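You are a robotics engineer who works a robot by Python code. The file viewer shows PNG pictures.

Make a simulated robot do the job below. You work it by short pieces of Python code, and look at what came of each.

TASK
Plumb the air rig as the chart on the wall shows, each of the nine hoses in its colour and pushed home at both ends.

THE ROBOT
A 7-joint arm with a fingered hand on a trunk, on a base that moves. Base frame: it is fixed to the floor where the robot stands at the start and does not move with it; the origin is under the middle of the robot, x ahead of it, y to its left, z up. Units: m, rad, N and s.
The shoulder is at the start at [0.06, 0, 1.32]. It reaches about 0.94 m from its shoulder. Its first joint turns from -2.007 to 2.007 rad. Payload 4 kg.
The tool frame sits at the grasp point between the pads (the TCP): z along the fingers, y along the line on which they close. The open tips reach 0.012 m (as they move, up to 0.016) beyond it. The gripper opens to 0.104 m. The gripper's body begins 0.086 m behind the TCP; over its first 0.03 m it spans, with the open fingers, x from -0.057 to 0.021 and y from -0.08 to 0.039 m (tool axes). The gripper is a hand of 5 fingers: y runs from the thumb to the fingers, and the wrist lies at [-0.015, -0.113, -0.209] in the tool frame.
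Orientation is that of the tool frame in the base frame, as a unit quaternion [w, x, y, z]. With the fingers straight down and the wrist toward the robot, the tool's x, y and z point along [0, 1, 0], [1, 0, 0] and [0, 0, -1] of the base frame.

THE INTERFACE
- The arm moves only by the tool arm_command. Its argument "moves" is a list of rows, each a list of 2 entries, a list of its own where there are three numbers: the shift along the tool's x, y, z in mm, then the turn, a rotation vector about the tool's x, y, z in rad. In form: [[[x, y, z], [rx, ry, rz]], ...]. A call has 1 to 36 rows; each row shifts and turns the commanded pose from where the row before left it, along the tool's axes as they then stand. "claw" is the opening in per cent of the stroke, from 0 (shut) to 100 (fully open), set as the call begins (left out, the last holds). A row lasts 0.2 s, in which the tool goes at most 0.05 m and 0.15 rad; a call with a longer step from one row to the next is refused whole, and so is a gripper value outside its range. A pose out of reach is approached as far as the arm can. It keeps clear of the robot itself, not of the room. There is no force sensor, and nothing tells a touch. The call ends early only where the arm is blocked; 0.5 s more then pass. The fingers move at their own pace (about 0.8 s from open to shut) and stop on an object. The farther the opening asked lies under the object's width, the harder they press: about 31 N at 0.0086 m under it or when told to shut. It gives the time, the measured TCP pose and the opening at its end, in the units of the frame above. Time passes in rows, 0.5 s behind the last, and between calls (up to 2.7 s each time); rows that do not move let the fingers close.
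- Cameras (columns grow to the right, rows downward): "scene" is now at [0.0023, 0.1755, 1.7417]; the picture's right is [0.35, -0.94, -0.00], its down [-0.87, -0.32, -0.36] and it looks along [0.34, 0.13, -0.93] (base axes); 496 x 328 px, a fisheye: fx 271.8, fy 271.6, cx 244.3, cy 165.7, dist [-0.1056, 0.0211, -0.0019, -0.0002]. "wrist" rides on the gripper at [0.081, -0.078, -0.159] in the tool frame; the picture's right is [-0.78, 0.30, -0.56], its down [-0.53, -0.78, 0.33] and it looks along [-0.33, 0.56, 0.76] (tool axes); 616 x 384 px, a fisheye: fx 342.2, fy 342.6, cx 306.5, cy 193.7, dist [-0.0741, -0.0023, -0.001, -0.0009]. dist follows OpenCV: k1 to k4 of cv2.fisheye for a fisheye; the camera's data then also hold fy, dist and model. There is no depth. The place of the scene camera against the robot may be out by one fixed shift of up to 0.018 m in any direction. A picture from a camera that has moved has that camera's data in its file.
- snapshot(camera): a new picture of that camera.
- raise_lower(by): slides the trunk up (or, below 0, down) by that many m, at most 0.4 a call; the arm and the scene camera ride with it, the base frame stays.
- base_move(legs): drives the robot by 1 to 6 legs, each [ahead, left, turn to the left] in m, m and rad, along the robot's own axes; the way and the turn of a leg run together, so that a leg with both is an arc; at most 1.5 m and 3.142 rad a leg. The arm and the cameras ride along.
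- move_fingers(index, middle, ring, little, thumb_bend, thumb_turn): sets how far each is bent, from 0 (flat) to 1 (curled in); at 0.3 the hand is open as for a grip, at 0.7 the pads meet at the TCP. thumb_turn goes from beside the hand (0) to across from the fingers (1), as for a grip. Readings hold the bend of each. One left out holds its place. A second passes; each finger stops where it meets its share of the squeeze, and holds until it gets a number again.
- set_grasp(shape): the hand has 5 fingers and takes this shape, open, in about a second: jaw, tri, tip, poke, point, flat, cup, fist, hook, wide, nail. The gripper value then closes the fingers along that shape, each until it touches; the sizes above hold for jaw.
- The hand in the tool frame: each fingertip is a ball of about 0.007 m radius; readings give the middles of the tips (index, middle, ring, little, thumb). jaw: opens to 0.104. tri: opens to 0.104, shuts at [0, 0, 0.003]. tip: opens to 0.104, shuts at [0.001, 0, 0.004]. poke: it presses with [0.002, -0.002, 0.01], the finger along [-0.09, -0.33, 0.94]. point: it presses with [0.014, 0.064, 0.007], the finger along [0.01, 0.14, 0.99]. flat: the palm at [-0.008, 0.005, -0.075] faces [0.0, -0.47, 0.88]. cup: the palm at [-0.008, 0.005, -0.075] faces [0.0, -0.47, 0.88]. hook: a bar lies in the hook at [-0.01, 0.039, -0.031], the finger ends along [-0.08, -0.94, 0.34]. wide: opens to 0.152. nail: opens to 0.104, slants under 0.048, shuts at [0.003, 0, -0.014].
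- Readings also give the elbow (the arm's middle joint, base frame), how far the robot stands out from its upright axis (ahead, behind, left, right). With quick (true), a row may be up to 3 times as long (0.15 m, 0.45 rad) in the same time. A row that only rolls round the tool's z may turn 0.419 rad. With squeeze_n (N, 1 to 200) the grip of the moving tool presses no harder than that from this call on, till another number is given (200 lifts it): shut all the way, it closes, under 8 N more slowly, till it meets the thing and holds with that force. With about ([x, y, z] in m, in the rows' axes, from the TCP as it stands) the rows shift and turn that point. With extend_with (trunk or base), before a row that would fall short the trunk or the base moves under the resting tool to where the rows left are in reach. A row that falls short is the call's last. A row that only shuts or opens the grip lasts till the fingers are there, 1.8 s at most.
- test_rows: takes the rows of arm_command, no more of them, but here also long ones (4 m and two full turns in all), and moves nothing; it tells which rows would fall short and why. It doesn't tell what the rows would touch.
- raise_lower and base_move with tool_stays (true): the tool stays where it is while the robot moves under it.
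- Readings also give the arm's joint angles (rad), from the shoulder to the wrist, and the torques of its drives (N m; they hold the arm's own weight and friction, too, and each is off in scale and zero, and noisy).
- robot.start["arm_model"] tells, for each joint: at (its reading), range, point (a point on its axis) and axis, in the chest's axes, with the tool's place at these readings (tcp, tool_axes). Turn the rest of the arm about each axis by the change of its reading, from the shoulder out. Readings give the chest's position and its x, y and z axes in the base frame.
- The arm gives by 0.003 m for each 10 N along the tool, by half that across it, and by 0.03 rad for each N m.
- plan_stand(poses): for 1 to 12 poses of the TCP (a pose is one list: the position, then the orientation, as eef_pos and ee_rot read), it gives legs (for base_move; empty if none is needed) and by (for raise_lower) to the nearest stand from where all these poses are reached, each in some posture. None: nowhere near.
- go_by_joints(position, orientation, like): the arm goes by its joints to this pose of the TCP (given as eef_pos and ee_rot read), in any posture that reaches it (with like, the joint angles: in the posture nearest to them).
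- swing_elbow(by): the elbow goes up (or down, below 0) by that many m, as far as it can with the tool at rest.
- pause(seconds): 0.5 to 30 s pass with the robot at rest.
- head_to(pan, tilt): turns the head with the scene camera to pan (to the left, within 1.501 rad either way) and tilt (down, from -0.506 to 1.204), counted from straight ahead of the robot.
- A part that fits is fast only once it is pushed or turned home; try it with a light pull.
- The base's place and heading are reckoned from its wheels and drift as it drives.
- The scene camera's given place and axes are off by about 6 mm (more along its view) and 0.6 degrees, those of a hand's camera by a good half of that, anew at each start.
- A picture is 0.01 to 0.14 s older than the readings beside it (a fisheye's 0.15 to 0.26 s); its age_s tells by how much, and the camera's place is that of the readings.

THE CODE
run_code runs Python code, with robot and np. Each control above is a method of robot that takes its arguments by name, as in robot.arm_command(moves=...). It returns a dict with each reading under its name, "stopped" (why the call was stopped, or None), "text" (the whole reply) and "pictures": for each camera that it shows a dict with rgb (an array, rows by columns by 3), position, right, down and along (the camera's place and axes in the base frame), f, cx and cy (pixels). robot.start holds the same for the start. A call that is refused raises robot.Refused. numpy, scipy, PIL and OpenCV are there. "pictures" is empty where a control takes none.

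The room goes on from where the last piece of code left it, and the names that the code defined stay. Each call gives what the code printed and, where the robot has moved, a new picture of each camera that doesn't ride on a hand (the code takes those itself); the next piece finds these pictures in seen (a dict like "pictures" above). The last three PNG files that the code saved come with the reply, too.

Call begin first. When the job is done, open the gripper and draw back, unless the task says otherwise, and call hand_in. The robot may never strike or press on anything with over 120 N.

Request:
begin()

```text
The code runs in /workdir/runs/start0.
t: 0.0
eef_pos: [0.4426, -0.1646, 1.1474]
ee_rot: [-0.001, 0.707, 0.707, 0.0]
opening: 0.1036
shape: jaw
bend: [0.3, 0.3, 0.3, 0.3, 0.3, 0.97]
fingertips: [[0.0067, 0.0574, 0.0029], [-0.0114, 0.0587, 0.0043], [-0.0278, 0.0589, 0.0001], [-0.0431, 0.0577, -0.0199], [-0.0004, -0.0588, 0.0008]]
joint angles: [0.225, 0.396, -0.412, 2.178, -1.583, -0.482, 1.168]
joint torques: [0.31, -12.03, -1.02, -5.39, 0.36, -0.34, 0.03]
elbow: [0.191, -0.0288, 1.644]
trunk travel left (down, up): [-0.9, 0.09]
robot x, y, heading: [-0.0031, 0.0014, 0.0]
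stands out: [0.518, 0.276, 0.276, 0.276]
chest position: [0.0013, 0.0019, 1.3183]
chest axes: [[1.0, 0.0, -0.0011], [0.0, 1.0, -0.0002], [0.0011, 0.0002, 1.0]]
head pan, tilt: [0.354, 1.201]
at 0 s; pictures: scene
```

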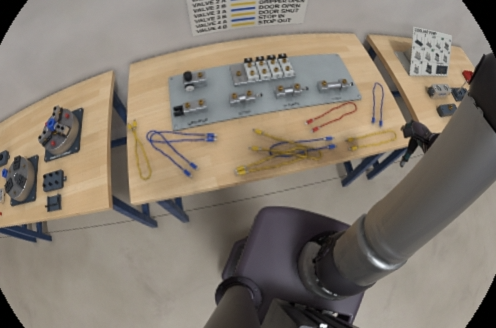

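```python
import time, pickle
s=robot.start
for k,v in s.items():
    if k!='pictures': print(k, v)
for k,v in s['pictures'].items():
    print(k,{a:b for a,b in v.items() if a!='rgb'})
from PIL import Image
import cv2
def save(p,name,scale=2,crop=None):
    im=p['rgb'] if isinstance(p,dict) else p
    if crop is not None:
        x0,y0,x1,y1=crop; im=im[y0:y1,x0:x1]
    im=cv2.resize(im,None,fx=scale,fy=scale,interpolation=cv2.INTER_CUBIC)
    Image.fromarray(im).save(name)
save(s['pictures']['scene'],'a.png',3)
r=robot.snapshot(camera='wrist')
print(r['text'])
save(r['pictures']['wrist'],'b.png',2)
```

```text
stopped None
text t: 0.0
eef_pos: [0.4426, -0.1646, 1.1474]
ee_rot: [-0.001, 0.707, 0.707, 0.0]
opening: 0.1036
shape: jaw
bend: [0.3, 0.3, 0.3, 0.3, 0.3, 0.97]
fingertips: [[0.0067, 0.0574, 0.0029], [-0.0114, 0.0587, 0.0043], [-0.0278, 0.0589, 0.0001], [-0.0431, 0.0577, -0.0199], [-0.0004, -0.0588, 0.0008]]
joint angles: [0.225, 0.396, -0.412, 2.178, -1.583, -0.482, 1.168]
joint torques: [0.31, -12.03, -1.02, -5.39, 0.36, -0.34, 0.03]
elbow: [0.191, -0.0288, 1.644]
trunk travel left (down, up): [-0.9, 0.09]
robot x, y, heading: [-0.0031, 0.0014, 0.0]
stands out: [0.518, 0.276, 0.276, 0.276]
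chest position: [0.0013, 0.0019, 1.3183]
chest axes: [[1.0, 0.0, -0.0011], [0.0, 1.0, -0.0002], [0.0011, 0.0002, 1.0]]
head pan, tilt: [0.354, 1.201]
t 0.0
eef_pos [0.4426, -0.1646, 1.1474]
ee_rot [-0.001, 0.707, 0.707, 0.0]
opening 0.1036
shape jaw
bend [0.3, 0.3, 0.3, 0.3, 0.3, 0.97]
fingertips [[0.0067, 0.0574, 0.0029], [-0.0114, 0.0587, 0.0043], [-0.0278, 0.0589, 0.0001], [-0.0431, 0.0577, -0.0199], [-0.0004, -0.0588, 0.0008]]
joint angles [0.225, 0.396, -0.412, 2.178, -1.583, -0.482, 1.168]
joint torques [0.31, -12.03, -1.02, -5.39, 0.36, -0.34, 0.03]
elbow [0.191, -0.0288, 1.644]
trunk travel left (down, up) [-0.9, 0.09]
robot x, y, heading [-0.0031, 0.0014, 0.0]
stands out [0.518, 0.276, 0.276, 0.276]
chest position [0.0013, 0.0019, 1.3183]
chest axes [[1.0, 0.0, -0.0011], [0.0, 1.0, -0.0002], [0.0011, 0.0002, 1.0]]
head pan, tilt [0.354, 1.201]
arm_model {'at': [0.22462, 0.39602, -0.41277, 2.17869, -1.58232, -0.48206, 1.16832], 'range': [[-1.95477, 1.95477], [-0.31416, 2.70526], [-2.56563, 2.56563], [0.03491, 2.6529], [-2.86234, 2.86234], [-2.00713, 2.00713], [-3.00197, 3.00197]], 'point': [[0.0587, -0.0002, -0.0998], [0.0586, -0.0002, 0.0002], [0.098, -0.0093, 0.0971], [0.1899, -0.0303, 0.3232], [0.2335, -0.0781, 0.2318], [0.3261, -0.1795, 0.0374], [0.3683, -0.1795, -0.0185]], 'axis': [[0.0011, 0.0002, -1.0], [0.2227, 0.9749, 0.0004], [0.3751, -0.0861, 0.923], [0.5649, 0.8107, -0.154], [0.3891, -0.4263, -0.8167], [-0.7342, 0.392, -0.5544], [0.6027, 0.0002, -0.798]], 'slides': [False, False, False, False, False, False, False], 'tcp': [0.4398, -0.1645, -0.1717], 'tool_axes': [[0.0001, 1.0, 0.0003], [1.0, -0.0001, 0.0011], [0.0011, 0.0003, -1.0]]}
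scene {'position': array([0.0023, 0.1755, 1.7417]), 'right': array([ 3.466e-01, -9.380e-01, -2.000e-04]), 'down': array([-0.8746, -0.3231, -0.3614]), 'along': array([ 0.3389,  0.1254, -0.9324]), 'f': 271.8, 'cx': 244.3, 'cy': 165.7, 'fy': 271.6, 'dist': array([-0.1056,  0.0211, -0.0019, -0.0002]), 'model': 'fisheye', 'age_s': 0.237}
wrist {'position': array([ 0.3638, -0.0828,  1.3062]), 'right': array([ 0.2959, -0.7751,  0.5582]), 'down': array([-0.7775, -0.5349, -0.3306]), 'along': array([ 0.555 , -0.3361, -0.761 ]), 'f': 342.2, 'cx': 306.5, 'cy': 193.7, 'fy': 342.6, 'dist': array([-0.0741, -0.0023, -0.001 , -0.0009]), 'model': 'fisheye', 'age_s': 0.226}
taken
at 0 s; pictures: a.png, b.png
```

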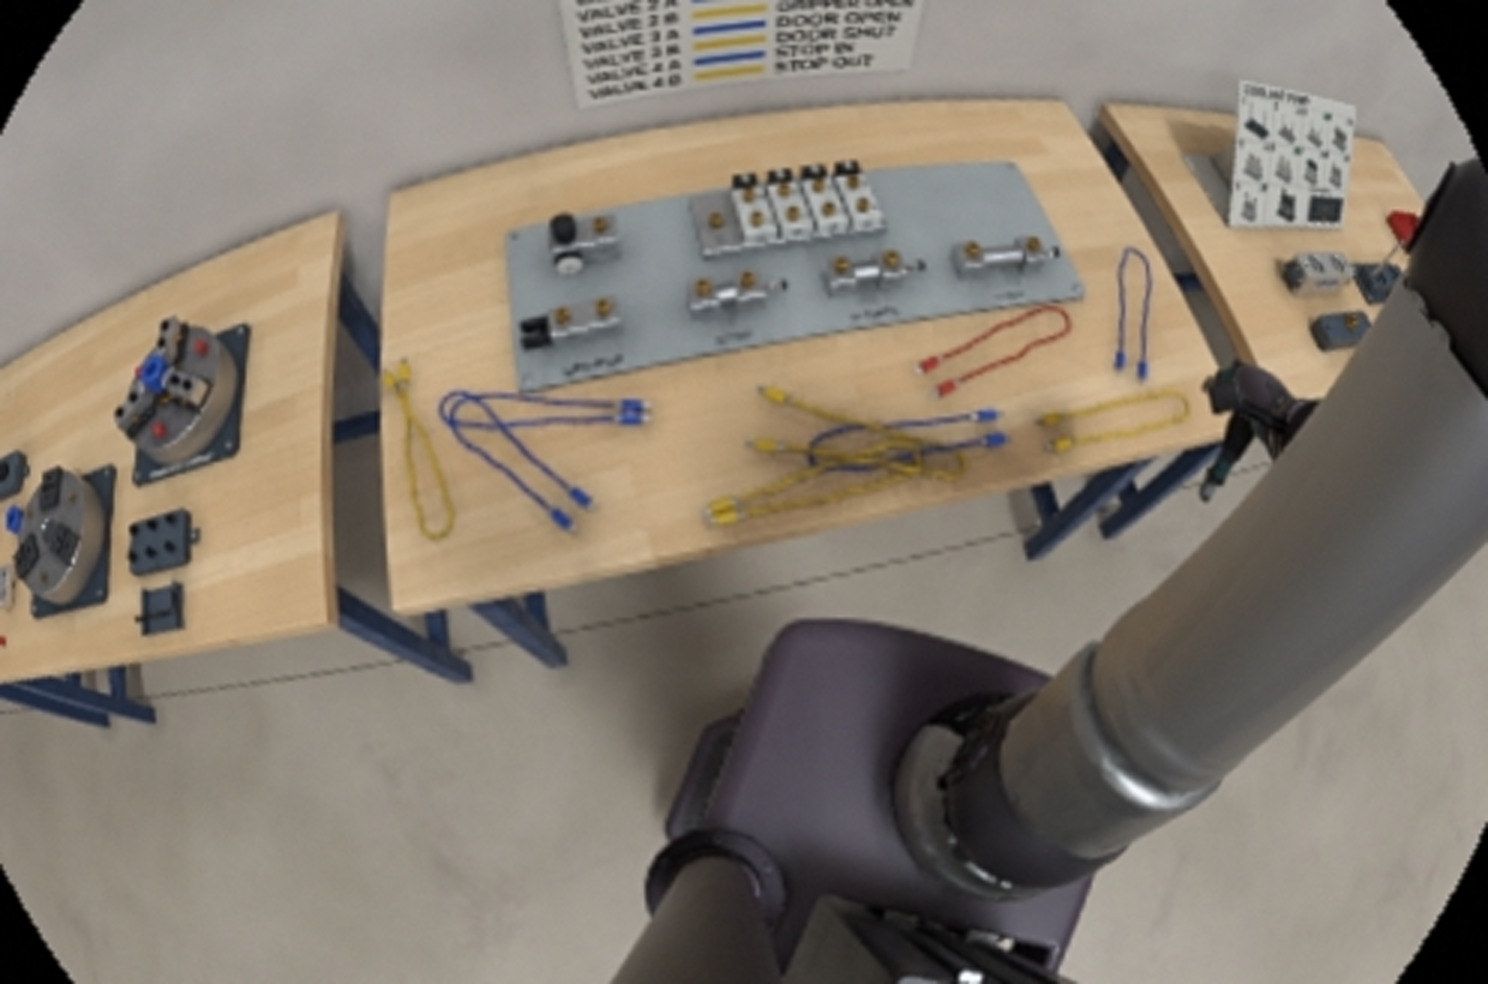

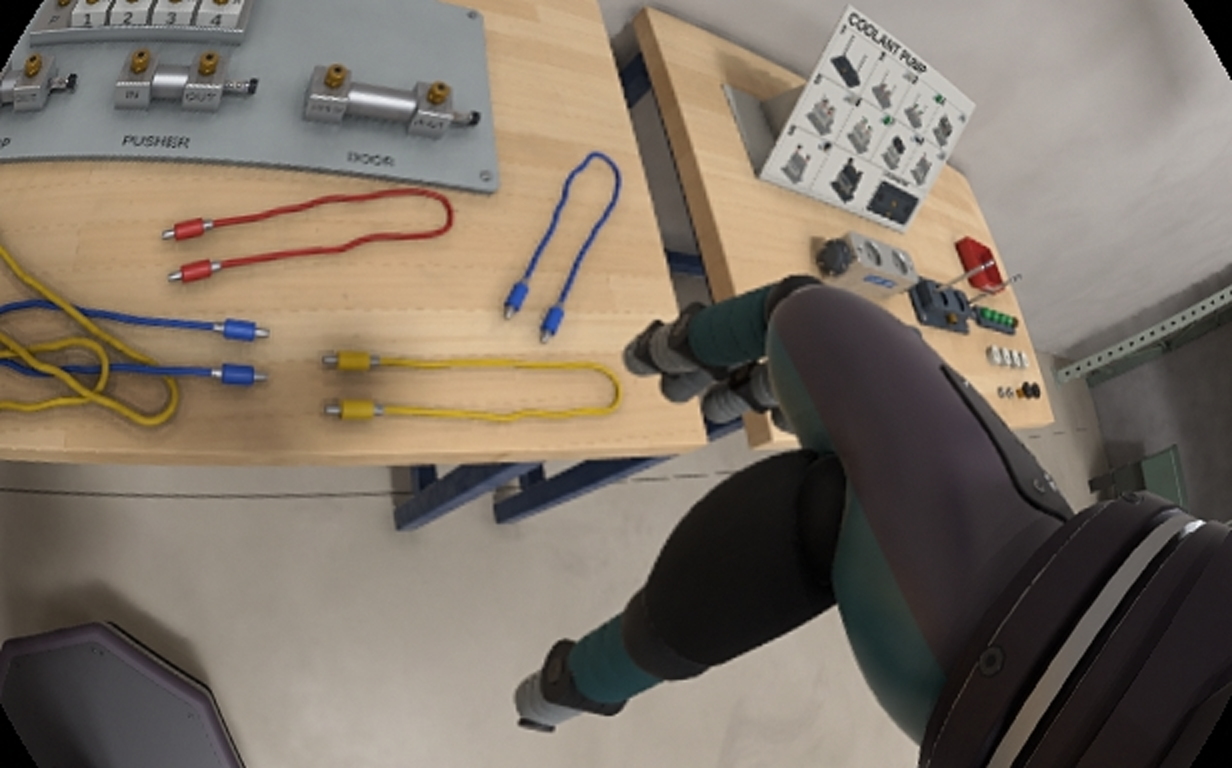

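```python
r=robot.head_to(pan=0.25,tilt=0.55)
print(r['text'])
p=robot.snapshot(camera='scene')['pictures']['scene']
save(p,'a.png',3)
```

```text
t: 1.4
eef_pos: [0.4429, -0.1647, 1.1479]
ee_rot: [-0.001, 0.707, 0.707, 0.0]
opening: 0.1036
shape: jaw
bend: [0.3, 0.3, 0.3, 0.3, 0.3, 0.97]
fingertips: [[0.0067, 0.0574, 0.0029], [-0.0114, 0.0587, 0.0043], [-0.0278, 0.0589, 0.0001], [-0.0431, 0.0577, -0.0199], [-0.0004, -0.0588, 0.0008]]
joint angles: [0.223, 0.396, -0.414, 2.176, -1.588, -0.482, 1.175]
joint torques: [0.3, -11.94, -0.89, -5.27, 0.36, -0.33, 0.01]
elbow: [0.1879, -0.0295, 1.6425]
trunk travel left (down, up): [-0.9, 0.09]
robot x, y, heading: [-0.0031, 0.0014, 0.0]
stands out: [0.519, 0.276, 0.276, 0.276]
chest position: [0.0013, 0.0019, 1.3183]
chest axes: [[1.0, 0.0, -0.0011], [0.0, 1.0, -0.0002], [0.0011, 0.0002, 1.0]]
head pan, tilt: [0.25, 0.552]
at 1 s; pictures: scene, a.png
```

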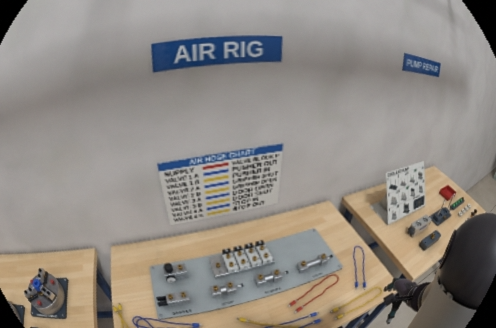

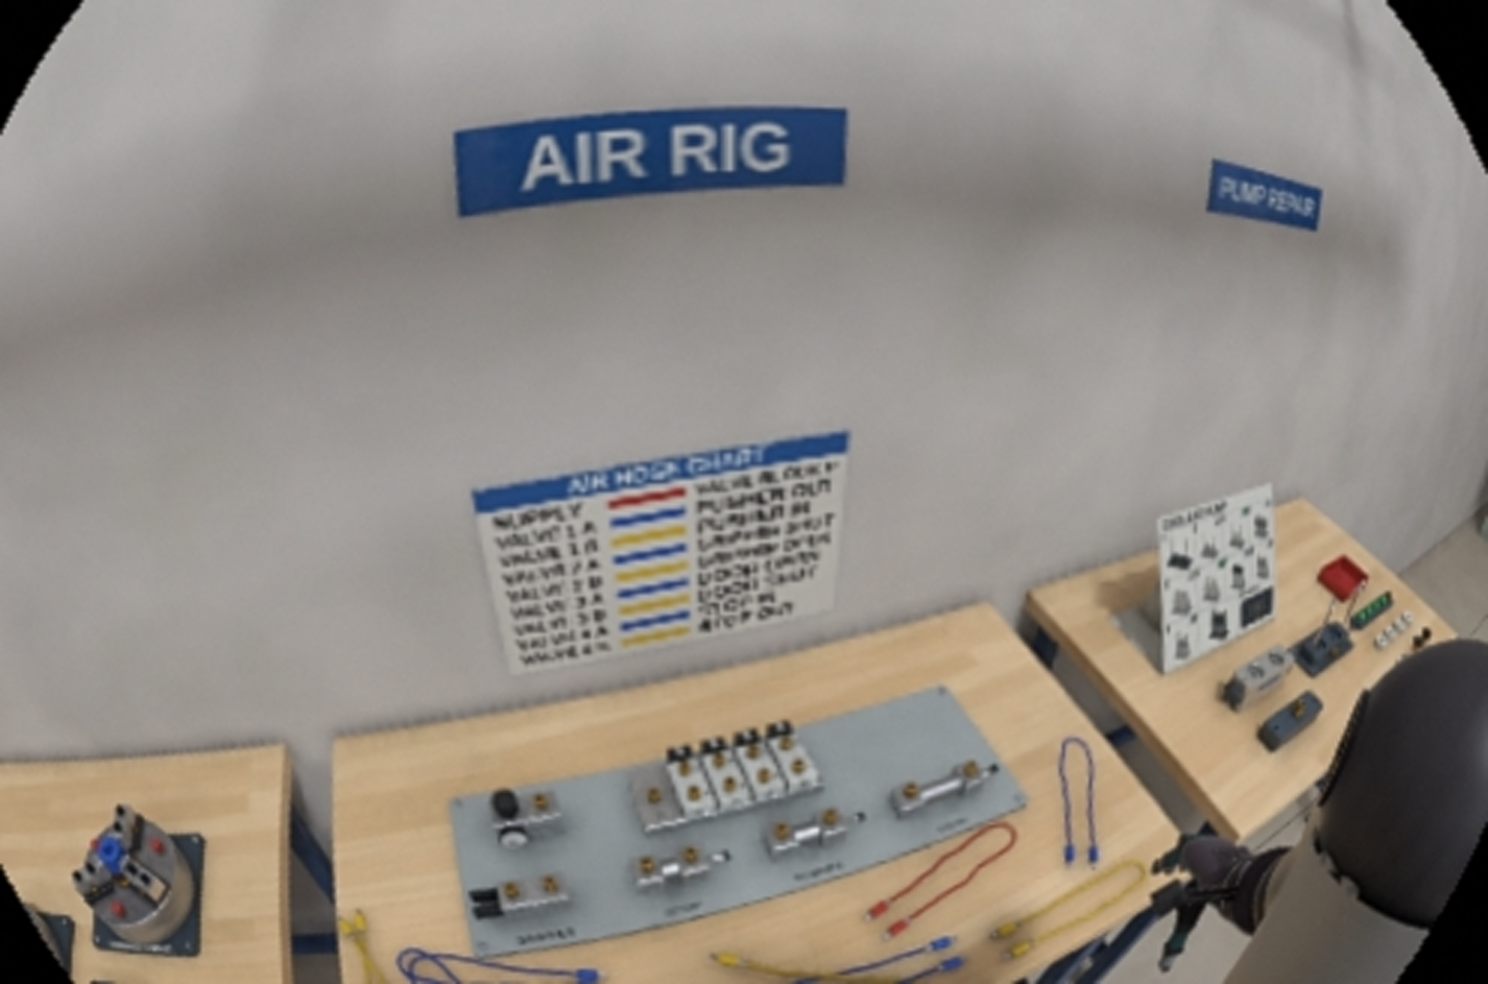

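```python
lib = r'''
import numpy as np, cv2, pickle, time
from PIL import Image, ImageDraw
from scipy.spatial.transform import Rotation as Rot
from scipy.optimize import least_squares
np.set_printoptions(precision=4,suppress=True,linewidth=150)
A=np.array
def unit(v):
    v=np.asarray(v,float); return v/np.linalg.norm(v)
def q2R(q): return Rot.from_quat([q[1],q[2],q[3],q[0]]).as_matrix()
def R2q(R):
    q=Rot.from_matrix(R).as_quat(); return [float(q[3]),float(q[0]),float(q[1]),float(q[2])]
def rv(v): return Rot.from_rotvec(np.asarray(v,float)).as_matrix()
def Rz(a): return rv([0,0,a])
def Ry(a): return rv([0,a,0])
def Rx(a): return rv([a,0,0])
def camR(p):
    M=np.stack([p['right'],p['down'],p['along']],1)
    u,s,vt=np.linalg.svd(M); return u@vt
def proj(p,X):
    X=np.asarray(X,float); one=X.ndim==1; X=np.atleast_2d(X)
    c=(X-p['position'])@camR(p)
    r=np.hypot(c[:,0],c[:,1])+1e-12; th=np.arctan2(r,c[:,2]); k=p['dist']
    td=th*(1+k[0]*th**2+k[1]*th**4+k[2]*th**6+k[3]*th**8)
    uv=np.stack([p['cx']+p['f']*td*c[:,0]/r,p['cy']+p['fy']*td*c[:,1]/r],1)
    return uv[0] if one else uv
def ray(p,uv):
    uv=np.asarray(uv,float); one=uv.ndim==1; uv=np.atleast_2d(uv)
    x=(uv[:,0]-p['cx'])/p['f']; y=(uv[:,1]-p['cy'])/p['fy']; td=np.hypot(x,y)+1e-12; k=p['dist']; th=td.copy()
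    for i in range(12):
        f=th*(1+k[0]*th**2+k[1]*th**4+k[2]*th**6+k[3]*th**8)-td
        d=1+3*k[0]*th**2+5*k[1]*th**4+7*k[2]*th**6+9*k[3]*th**8
        th-=f/d
    c=np.stack([np.sin(th)*x/td,np.sin(th)*y/td,np.cos(th)],1)@camR(p).T
    return c[0] if one else c
def onz(p,uv,z):
    d=ray(p,uv); t=(z-p['position'][2])/d[...,2]
    return p['position']+d*(t[...,None] if d.ndim>1 else t)
def tri(obs):
    M=np.zeros((3,3)); b=np.zeros(3)
    for p,uv in obs:
        d=ray(p,uv); P=np.eye(3)-np.outer(d,d); M+=P; b+=P@p['position']
    X=np.linalg.solve(M,b)
    return X,[float(np.round(np.linalg.norm(proj(p,X)-uv),1)) for p,uv in obs]
def save(p,name,scale=2,crop=None,pts=None,grid=0):
    im=p['rgb'] if isinstance(p,dict) else p
    x0=y0=0
    if crop is not None:
        x0,y0,x1,y1=[int(c) for c in crop]; x0=max(x0,0); y0=max(y0,0); im=im[y0:y1,x0:x1]
    im=cv2.resize(np.ascontiguousarray(im),None,fx=scale,fy=scale,interpolation=cv2.INTER_CUBIC)
    if pts is not None:
        for q in np.atleast_2d(pts):
            u=(q[0]-x0+.5)*scale-.5; v=(q[1]-y0+.5)*scale-.5
            if abs(u)<1e4 and abs(v)<1e4: cv2.drawMarker(im,(int(round(u)),int(round(v))),(0,255,0),cv2.MARKER_CROSS,9,1)
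    if grid:
        for u in range(-(-x0//grid)*grid,x0+im.shape[1]//scale+1,grid):
            U=int((u-x0+.5)*scale); cv2.line(im,(U,0),(U,8),(255,0,255),1); cv2.putText(im,str(u),(U-10,20),0,.4,(255,0,255),1)
        for v in range(-(-y0//grid)*grid,y0+im.shape[0]//scale+1,grid):
            V=int((v-y0+.5)*scale); cv2.line(im,(0,V),(8,V),(255,0,255),1); cv2.putText(im,str(v),(10,V+4),0,.4,(255,0,255),1)
    if name: Image.fromarray(im).save(name)
    return im
'''
open('lib.py','w').write(lib); exec(lib)
p0=robot.start['pictures']['scene']; w0=robot.start['pictures']['wrist']; p1=p
r=robot.snapshot(camera='wrist'); print(r.keys()); w0=r['pictures']['wrist']
for a,b in [((1077,293),(486,176)),((1032,244),(437,92)),((970,251),(336,75)),((1135,248),(597,155)),((929,365),(188,229)),((995,440),(238,375))]:
    print(tri([(p0,(A(a)+.5)/3-.5),(w0,(A(b)+.5)/2-.5)]))
for uv in [(390,190),(1062,100),(393,610),(1230,435),(515,235),(1012,167),(525,385),(1077,293)]:
    print(uv,onz(p0,(A(uv)+.5)/3-.5,0.85))
```

```text
dict_keys(['stopped', 'text', 'taken', 'pictures'])
(array([ 0.8751, -0.088 ,  0.7809]), [0.8, 1.9])
(array([0.8976, 0.01  , 0.8234]), [0.2, 0.5])
(array([0.8352, 0.104 , 0.8235]), [0.4, 0.9])
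(array([ 1.0257, -0.1849,  0.7823]), [0.5, 1.3])
(array([0.6297, 0.1165, 0.7832]), [0.7, 1.8])
(array([ 0.5509, -0.0026,  0.7809]), [1.1, 2.8])
(390, 190) [0.6437 1.0216 0.85  ]
(1062, 100) [ 1.2922 -0.0043  0.85  ]
(393, 610) [0.0462 0.6332 0.85  ]
(1230, 435) [ 0.6733 -0.3555  0.85  ]
(515, 235) [0.6051 0.7425 0.85  ]
(1012, 167) [1.0321 0.0693 0.85  ]
(525, 385) [0.38   0.6027 0.85  ]
(1077, 293) [ 0.8074 -0.0675  0.85  ]
at 1 s; pictures: none, as the robot has not moved
```

```python
lib2=r'''
def ortho(p,c,ang,w,h,z,res=0.001,grid=0.05):
    # image up = direction ang; c centre (x,y)
    u=(np.arange(int(w/res))+.5)*res-w/2; v=h/2-(np.arange(int(h/res))+.5)*res
    U,V=np.meshgrid(u,v); f=A([np.cos(ang),np.sin(ang)]); rr=A([np.sin(ang),-np.cos(ang)])
    X=np.stack([c[0]+V*f[0]+U*rr[0],c[1]+V*f[1]+U*rr[1],np.full_like(U,z)],-1)
    uv=proj(p,X.reshape(-1,3)).reshape(U.shape+(2,)).astype(np.float32)
    return cv2.remap(p['rgb'],uv[...,0],uv[...,1],cv2.INTER_CUBIC)
'''
open('lib.py','a').write(lib2); exec(lib2)
for uv in [(390,190),(1062,100),(393,610),(1230,435),(515,235),(1012,167),(525,385),(1077,293)]:
    print(uv,onz(p0,(A(uv)+.5)/3-.5,0.775))
save(ortho(p0,(0.68,0.34),0.57,1.6,1.0,0.775),'a.png',1)
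```

```text
(390, 190) [0.6976 1.0928 0.775 ]
(1062, 100) [ 1.4007 -0.0194  0.775 ]
(393, 610) [0.0499 0.6717 0.775 ]
(1230, 435) [ 0.7297 -0.4002  0.775 ]
(515, 235) [0.6558 0.7902 0.775 ]
(1012, 167) [1.1187 0.0604 0.775 ]
(525, 385) [0.4117 0.6387 0.775 ]
(1077, 293) [ 0.8751 -0.0879  0.775 ]
at 1 s; pictures: a.png
```

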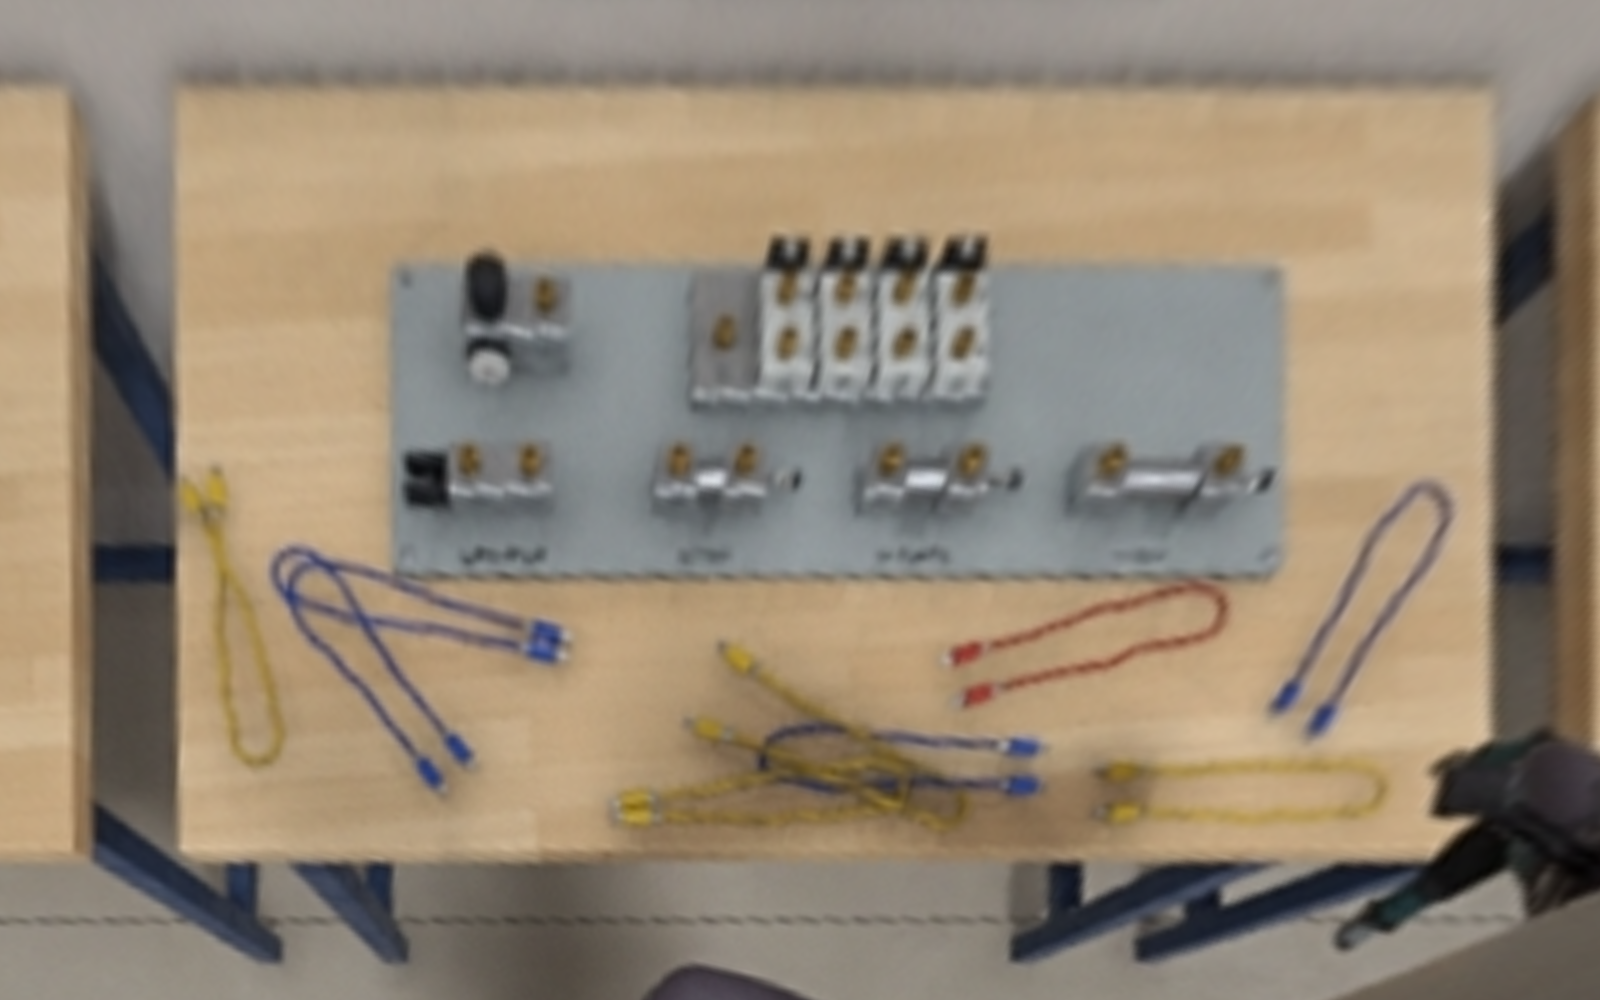

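```python
lib3=r'''
class G: pass
g=G(); g.ang=0.568; g.off=np.zeros(3); g.last=None; g.log=[]
def W2T(p): return Rz(-g.ang)@np.asarray(p,float)+g.off
def T2W(p): return Rz(g.ang)@(np.asarray(p,float)-g.off)
def upd(r):
    if 'eef_pos' in r:
        g.last=r; g.p=W2T(r['eef_pos']); g.R=Rz(-g.ang)@q2R(r['ee_rot']); g.q=A(r['joint angles'])
        if r.get('stopped'): print('STOPPED:',r['stopped'])
    return r
def picT(p):
    q=dict(p); q['position']=W2T(p['position'])
    for k in ('right','down','along'): q[k]=Rz(-g.ang)@p[k]
    return q
def snap(cam='wrist'):
    p=picT(robot.snapshot(camera=cam)['pictures'][cam]); p['tp']=g.p.copy(); p['tR']=g.R.copy(); p['cam']=cam
    p['tips']=A(g.last['fingertips']); p['q']=g.q.copy()
    return p
def st():
    r=g.last
    print('t',r['t'],'p',g.p,'x',g.R[:,0].round(3),'y',g.R[:,1].round(3),'z',g.R[:,2].round(3),'open',r['opening'],'\n q',g.q,'tq',r['joint torques'],'elbow',W2T(r['elbow']))
AM=robot.start['arm_model']
_at=A(AM['at']); _pt=A(AM['point']); _ax=A([unit(a) for a in AM['axis']]); _rg=A(AM['range'])
_u,_s,_vt=np.linalg.svd(A(AM['tool_axes']).T); _R0=_u@_vt; _p0=A(AM['tcp'])
def fk_chest(q):
    R=np.eye(3); t=np.zeros(3); P=[]; Ax=[]
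    for i in range(7):
        P.append(R@_pt[i]+t); Ax.append(R@_ax[i])
        Ri=rv(_ax[i]*(q[i]-_at[i])); ti=_pt[i]-Ri@_pt[i]
        t=R@ti+t; R=R@Ri
    return R@_p0+t,R@_R0,A(P),A(Ax)
def chest():
    r=g.last; return W2T(r['chest position']),Rz(-g.ang)@A(r['chest axes']).T
def fk(q,ch=None):
    c,C=ch or chest(); p,R,P,Ax=fk_chest(q)
    return C@p+c,C@R,P@C.T+c,Ax@C.T
def rows_to(p0,R0,p1,R1,step=0.03,astep=0.12,n=None):
    w=Rot.from_matrix(R0.T@R1).as_rotvec()
    if n is None: n=max(1,int(np.ceil(max(np.linalg.norm(p1-p0)/step,np.linalg.norm(w)/astep)-1e-9)))
    rows=[]
    for i in range(n):
        Ri=R0@rv(w*i/n); rows.append([[float(x) for x in Ri.T@(p1-p0)/n*1000],[float(x) for x in w/n]])
    return rows
'''
open('lib.py','a').write(lib3); exec(lib3)
r=upd(robot.base_move(legs=[[0,0,0.568]])); print(r['text']); st()
print(fk(g.q)[:2])
r=upd(robot.head_to(pan=0,tilt=1.0))
```

```text
t: 3.5
eef_pos: [0.462, 0.0947, 1.1475]
ee_rot: [0.0, 0.486, 0.874, 0.0]
opening: 0.1036
shape: jaw
bend: [0.3, 0.3, 0.3, 0.3, 0.3, 0.97]
fingertips: [[0.0067, 0.0574, 0.0029], [-0.0114, 0.0587, 0.0043], [-0.0278, 0.0589, 0.0001], [-0.0431, 0.0577, -0.0199], [-0.0004, -0.0588, 0.0008]]
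joint angles: [0.223, 0.394, -0.414, 2.176, -1.588, -0.48, 1.175]
joint torques: [0.71, -11.48, -0.92, -5.57, 0.38, -0.4, 0.02]
elbow: [0.1803, 0.077, 1.6443]
trunk travel left (down, up): [-0.9, 0.09]
robot x, y, heading: [-0.0005, 0.0002, 0.555]
stands out: [0.519, 0.276, 0.276, 0.276]
chest position: [0.0017, 0.0007, 1.3195]
chest axes: [[0.8486, 0.5291, -0.0011], [-0.5291, 0.8486, -0.0001], [0.0009, 0.0006, 1.0]]
head pan, tilt: [0.25, 0.552]
t 3.5 p [ 0.4404 -0.1687  1.1475] x [0.012 1.    0.   ] y [ 1.    -0.012  0.   ] z [ 0.  0. -1.] open 0.1036 
 q [ 0.223  0.394 -0.414  2.176 -1.588 -0.48   1.175] tq [0.71, -11.48, -0.92, -5.57, 0.38, -0.4, 0.02] elbow [ 0.1934 -0.0321  1.6443]
(array([ 0.4406, -0.1702,  1.1486]), array([[ 0.0115,  1.    ,  0.0008],
       [ 1.    , -0.0115, -0.0019],
       [-0.0019,  0.0008, -1.    ]]))
at 5 s; pictures: scene
```

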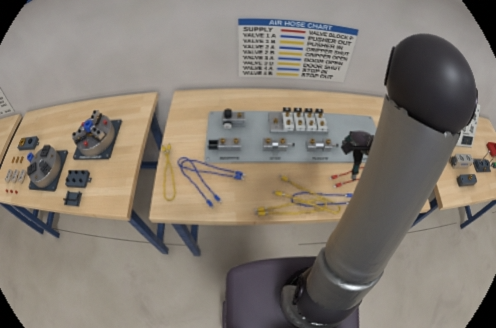

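```python
lib4=r'''
def run_rows(rows,**kw):
    for i in range(0,len(rows),36):
        r=upd(robot.arm_command(moves=rows[i:i+36],**kw))
        if r.get('stopped'): return r
    return r
def move(p=None,R=None,step=0.03,astep=0.12,n=None,**kw):
    p=g.p if p is None else A(p,float); R=g.R if R is None else R
    r=run_rows(rows_to(g.p,g.R,p,R,step,astep,n),**kw)
    e=np.linalg.norm(g.p-p); ea=np.linalg.norm(Rot.from_matrix(g.R.T@R).as_rotvec())
    if e>0.003 or ea>0.02: print('move err',(g.p-p)*1000,ea)
    return r
def test(p,R):
    rows=rows_to(g.p,g.R,A(p,float),R,n=1)
    return robot.test_rows(moves=rows)['text']
def frame(z,y):
    z=unit(z); y=unit(A(y,float)-z*np.dot(y,z)); return np.stack([np.cross(y,z),y,z],1)
'''
open('lib.py','a').write(lib4); exec(lib4)
w=snap()
CP=w['tR'].T@(w['position']-w['tp']); CR=w['tR'].T@camR(w); print(CP,CR)
R0=frame([0,0,-1],[1,0,0])
R1=Ry(-0.6)@Rz(0.4)@R0
print(R1@CR)
print(test([0.75,-0.13,1.15],R1))
```

```text
[ 0.0811 -0.0786 -0.1602] [[-0.7762 -0.5351 -0.3334]
 [ 0.2966 -0.7766  0.5558]
 [-0.5563  0.3326  0.7615]]
[[ 0.1608 -0.2306  0.9597]
 [-0.5995 -0.7952 -0.0906]
 [ 0.7841 -0.5607 -0.2661]]
every row is in reach
fingertips at the last pose, as now bent (base frame): [[0.723, 0.341, 1.176], [0.737, 0.332, 1.18], [0.748, 0.32, 1.187], [0.75, 0.304, 1.205], [0.677, 0.25, 1.118]]
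at 5 s; pictures: scene
```

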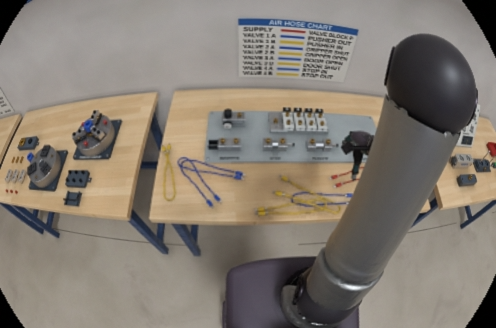

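```python
R1=Ry(-0.4)@Rz(0.3)@R0
move([0.8,-0.2,1.1],R1); st()
w=snap(); save(w,'a.png',2)
CP=w['tR'].T@(w['position']-w['tp']); CR=w['tR'].T@camR(w); print(CP,CR)
```

```text
t 8.0 p [ 0.8011 -0.2023  1.0996] x [-0.273  0.955 -0.115] y [0.881 0.296 0.37 ] z [ 0.388 -0.    -0.922] open 0.1037 
 q [ 0.288  1.196 -0.248  0.988 -1.433 -0.639  1.159] tq [0.46, -24.02, -0.79, -7.42, 0.62, -0.24, 0.08] elbow [ 0.3727 -0.0952  1.4479]
[ 0.0833 -0.079  -0.1605] [[-0.7762 -0.5342 -0.335 ]
 [ 0.2948 -0.7771  0.5561]
 [-0.5574  0.3329  0.7606]]
at 8 s; pictures: scene, a.png
```

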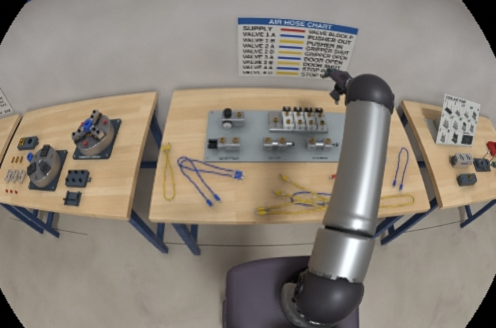

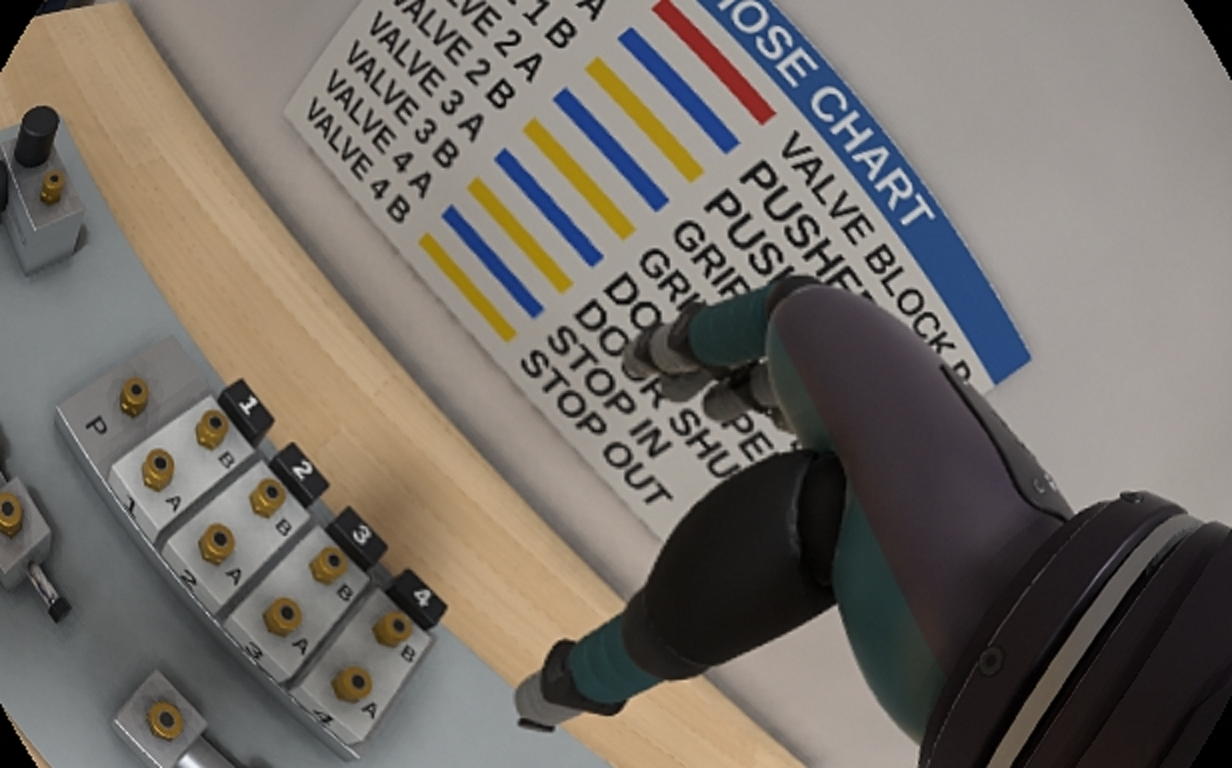

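```python
views=[w]
for i in range(3):
    upd(robot.pause(seconds=0.5)); w=snap(); print(g.p,g.q,fk(g.q)[0],w['position'],w['tR'].T@(w['position']-w['tp']),g.last['chest position'],g.last['robot x, y, heading'])
move([0.75,-0.4,1.12],Ry(-0.4)@Rz(0.3)@R0); upd(robot.pause(seconds=0.5)); st()
w=snap(); save(w,'a.png',2); views.append(w);print(w['tR'].T@(w['position']-w['tp']))
move([0.66,-0.42,0.97],Rz(0.3)@R0); upd(robot.pause(seconds=0.5)); st()
w=snap(); save(w,'b.png',2); views.append(w);print(w['tR'].T@(w['position']-w['tp']))
move([0.66,0.02,0.97],Rz(0.3)@R0); upd(robot.pause(seconds=0.5)); st()
w=snap(); save(w,'c.png',2); views.append(w);print(w['tR'].T@(w['position']-w['tp']))
```

```text
[ 0.8013 -0.2022  1.0991] [ 0.29   1.197 -0.246  0.988 -1.428 -0.637  1.152] [ 0.799  -0.2014  1.1012] [ 0.647  -0.1465  1.207 ] [ 0.0828 -0.079  -0.1596] [0.0025, 0.0014, 1.3197] [-0.0005, 0.0002, 0.555]
[ 0.8013 -0.2022  1.0992] [ 0.29   1.197 -0.246  0.988 -1.428 -0.637  1.152] [ 0.7991 -0.2015  1.1012] [ 0.6471 -0.1464  1.2071] [ 0.0828 -0.079  -0.1596] [0.0026, 0.0014, 1.3197] [-0.0005, 0.0002, 0.555]
[ 0.8013 -0.2022  1.0992] [ 0.29   1.197 -0.246  0.988 -1.428 -0.637  1.152] [ 0.7991 -0.2015  1.1012] [ 0.6471 -0.1464  1.2072] [ 0.0828 -0.0789 -0.1596] [0.0026, 0.0014, 1.3197] [-0.0005, 0.0002, 0.555]
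move err [-1.7627  2.4666 -0.9   ] 0.0026817804050188955
t 12.7 p [ 0.7483 -0.3973  1.1189] x [-0.273  0.955 -0.112] y [0.88  0.295 0.373] z [ 0.389  0.004 -0.921] open 0.1037 
 q [ 0.607  1.403 -0.405  0.513 -1.602 -0.96   1.428] tq [0.28, -25.84, -0.58, -7.91, 0.93, -0.01, 0.01] elbow [ 0.3419 -0.1989  1.3769]
[ 0.0814 -0.0798 -0.1591]
move err [ 1.6699 -1.6519  3.8   ] 0.0020544378535695697
t 14.9 p [ 0.6607 -0.4217  0.9739] x [-0.296  0.955 -0.001] y [ 0.955  0.296 -0.002] z [-0.002 -0.001 -1.   ] open 0.1037 
 q [ 0.665  1.658 -0.63   0.269 -1.81  -1.072  1.728] tq [0.43, -25.62, -0.45, -6.91, 0.72, 0.15, 0.02] elbow [ 0.3321 -0.2191  1.2888]
[ 0.0805 -0.0799 -0.1587]
t 19.6 p [0.6591 0.0199 0.9696] x [-0.296  0.955 -0.003] y [ 0.955  0.296 -0.003] z [-0.002 -0.004 -1.   ] open 0.1037 
 q [-0.124  1.117 -0.239  1.494 -1.257 -0.363  1.127] tq [0.2, -21.18, -1.49, -5.0, 0.28, -0.34, 0.01] elbow [0.3734 0.0345 1.4725]
[ 0.0813 -0.0781 -0.1578]
at 20 s; pictures: scene, a.png, b.png, c.png
```

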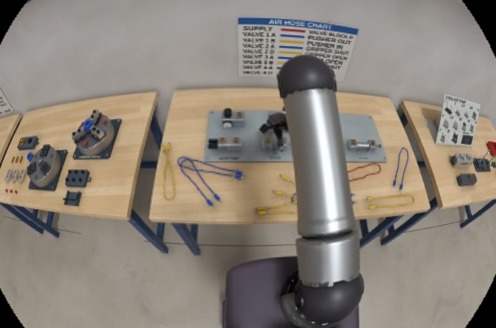

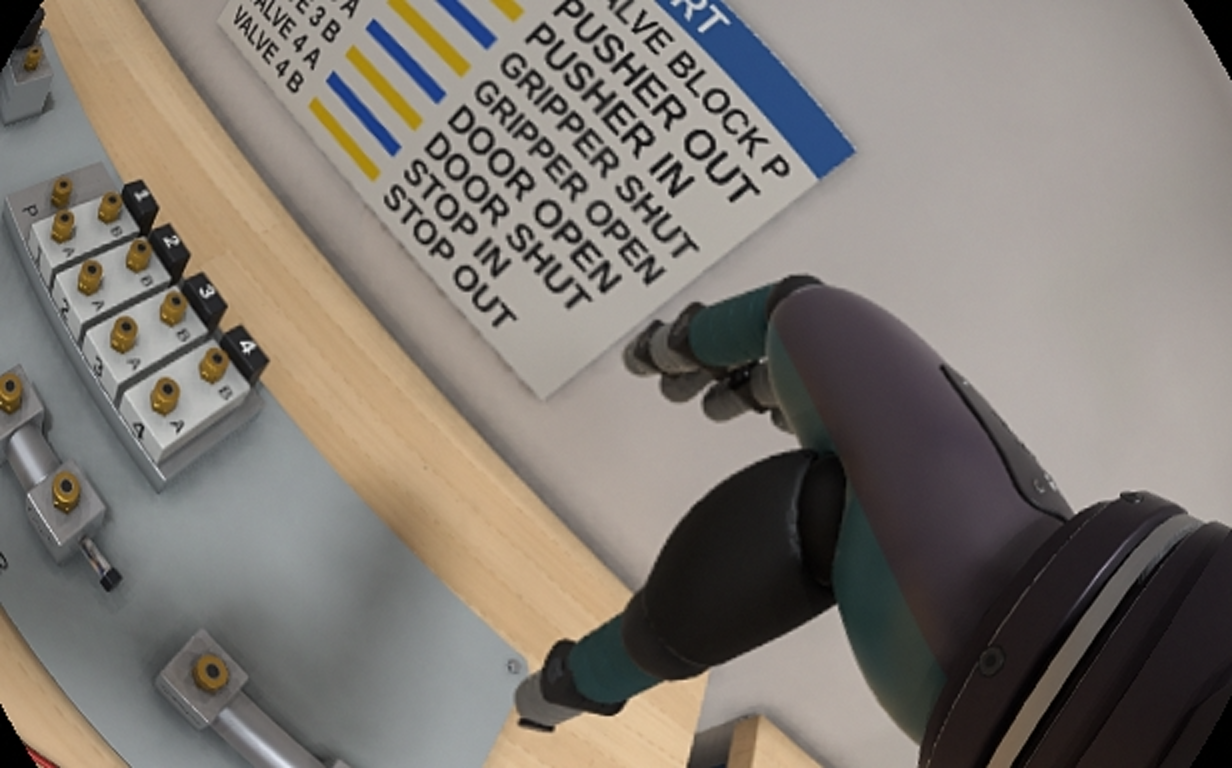

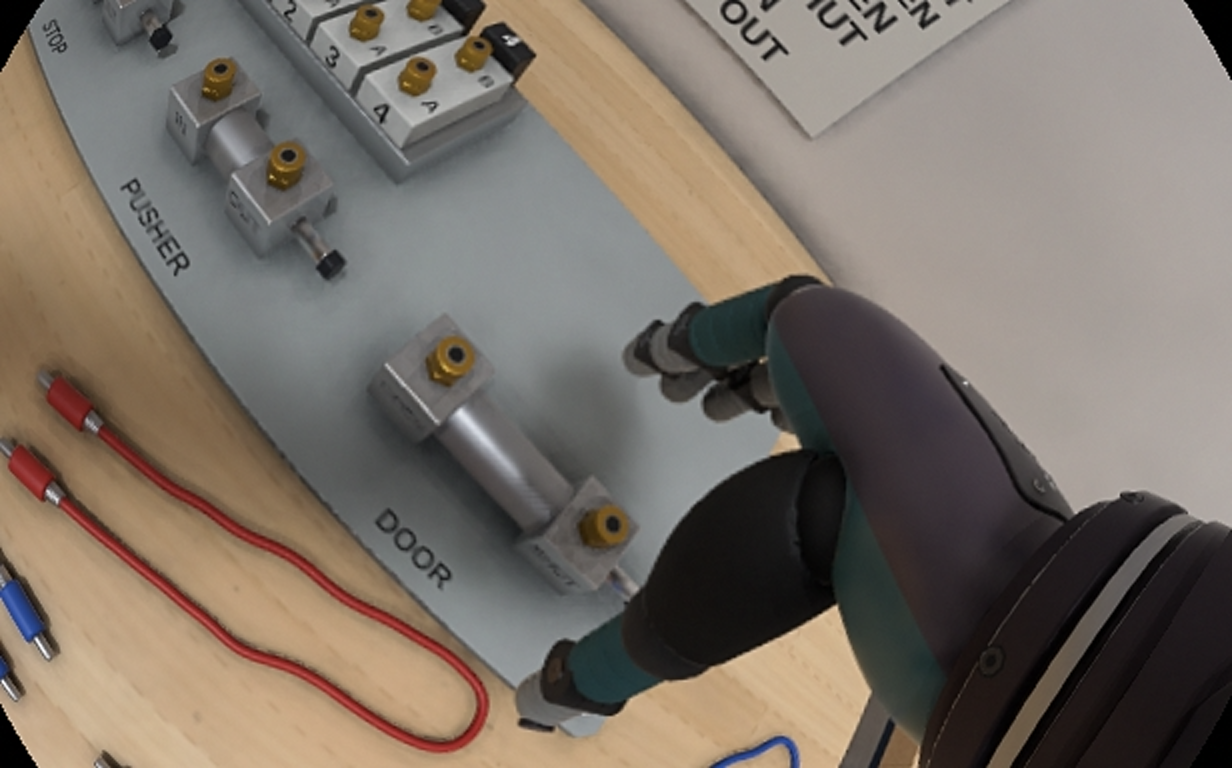

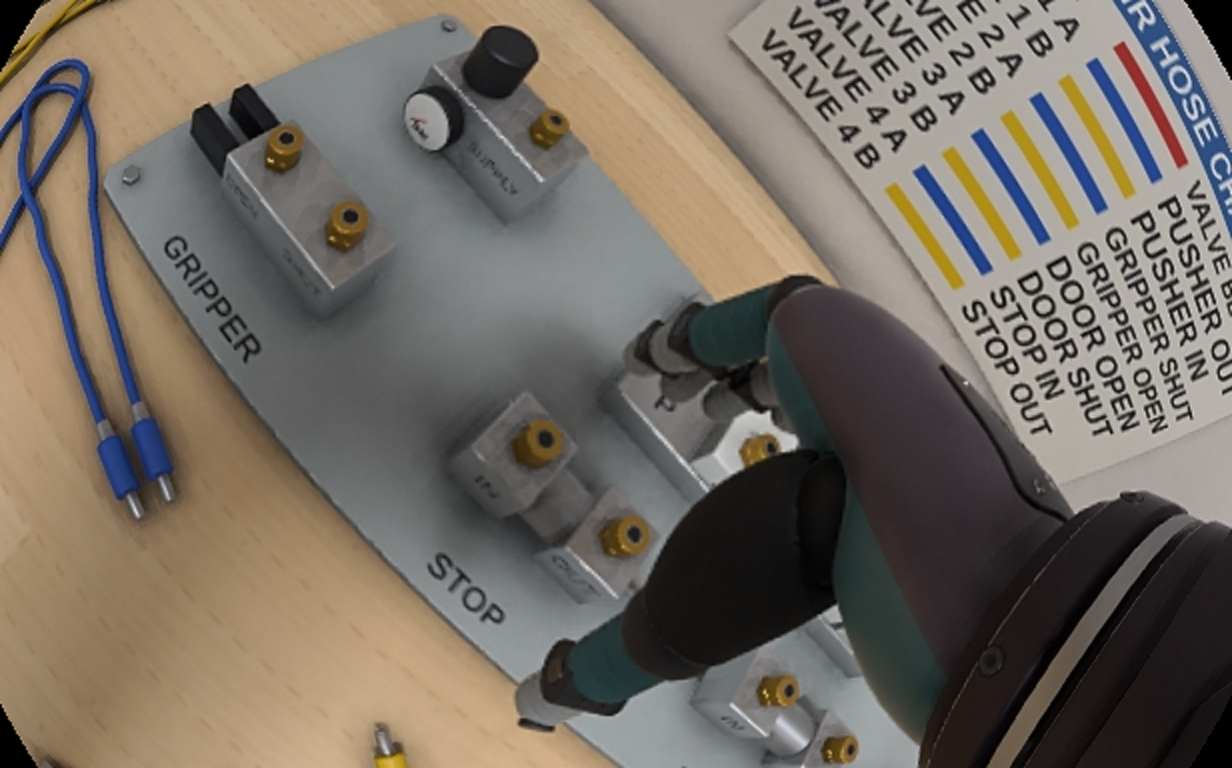

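```python
move([0.5,0.0,1.15],Rz(0.3)@R0)
ims=[]
def fing():
    r=g.last; print(r['shape'],'open',r['opening'],'bend',r['bend'],'\n  ',(A(r['fingertips'])*1000).round(1).tolist())
for sh in ['tip','tri','nail']:
    upd(robot.set_grasp(shape=sh)); fing()
    row=[]
    for c in [35,16]:
        r=upd(robot.arm_command(moves=[[[0,0,0],[0,0,0]]]*3,claw=c)); fing()
        row.append(snap()['rgb'])
    ims.append(np.hstack(row))
save(np.vstack(ims),'a.png',1)
print(r['pictures'].keys())
```

```text
move err [ 1.7752  2.5759 -2.    ] 0.0020544378535695684
tip open 0.1034 bend [0.31, 0.92, 0.93, 0.93, 0.3, 0.97] 
   [[1.4, 58.6, 2.5], [-8.7, -3.2, -44.9], [-25.4, -7.1, -51.9], [-36.4, -9.2, -56.4], [-0.4, -58.8, 0.8]]
tip open 0.0366 bend [0.56, 0.93, 0.95, 0.96, 0.56, 1.0] 
   [[-0.4, 24.7, 4.2], [-8.6, -3.7, -46.8], [-25.3, -7.2, -55.2], [-37.3, -8.3, -60.9], [-0.2, -25.8, 2.7]]
tip open 0.0154 bend [0.64, 0.93, 0.95, 0.96, 0.64, 1.0] 
   [[0.7, 13.9, 4.2], [-8.6, -3.7, -46.8], [-24.5, -6.9, -56.3], [-35.7, -7.1, -62.1], [0.1, -15.3, 3.5]]
tri open 0.1001 bend [0.32, 0.34, 0.95, 0.96, 0.3, 0.97] 
   [[6.6, 57.6, 3.3], [-9.5, 53.6, 4.4], [-24.5, -6.9, -56.3], [-35.7, -7.1, -62.1], [0.0, -59.0, 2.3]]
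tri open 0.0354 bend [0.56, 0.56, 0.95, 0.96, 0.57, 1.0] 
   [[7.9, 24.9, 4.3], [-8.7, 25.9, 4.2], [-24.5, -6.9, -56.3], [-35.7, -7.1, -62.1], [0.5, -26.3, 3.1]]
tri open 0.0177 bend [0.64, 0.64, 0.95, 0.96, 0.63, 1.0] 
   [[7.7, 14.8, 4.1], [-9.2, 15.2, 3.8], [-25.1, -6.8, -54.9], [-35.7, -7.1, -62.1], [0.4, -15.9, 2.1]]
nail open 0.0985 bend [0.3, 0.92, 0.95, 0.96, 0.34, 0.97] 
   [[0.7, 58.8, 2.1], [-9.3, -4.2, -45.7], [-25.1, -6.8, -54.9], [-35.7, -7.1, -62.1], [-0.7, -58.8, 1.9]]
nail open 0.0355 bend [0.67, 0.93, 0.95, 0.96, 0.46, 1.0] 
   [[1.7, 25.4, -13.0], [-9.7, -4.1, -47.0], [-25.1, -6.8, -54.9], [-35.7, -7.1, -62.1], [1.0, -26.1, -15.0]]
nail open 0.0167 bend [0.73, 0.93, 0.95, 0.96, 0.5, 1.0] 
   [[2.6, 15.2, -13.3], [-9.7, -4.1, -47.0], [-25.1, -6.8, -54.9], [-35.7, -7.1, -62.1], [2.7, -16.3, -15.4]]
dict_keys([])
at 35 s; pictures: scene, a.png
```

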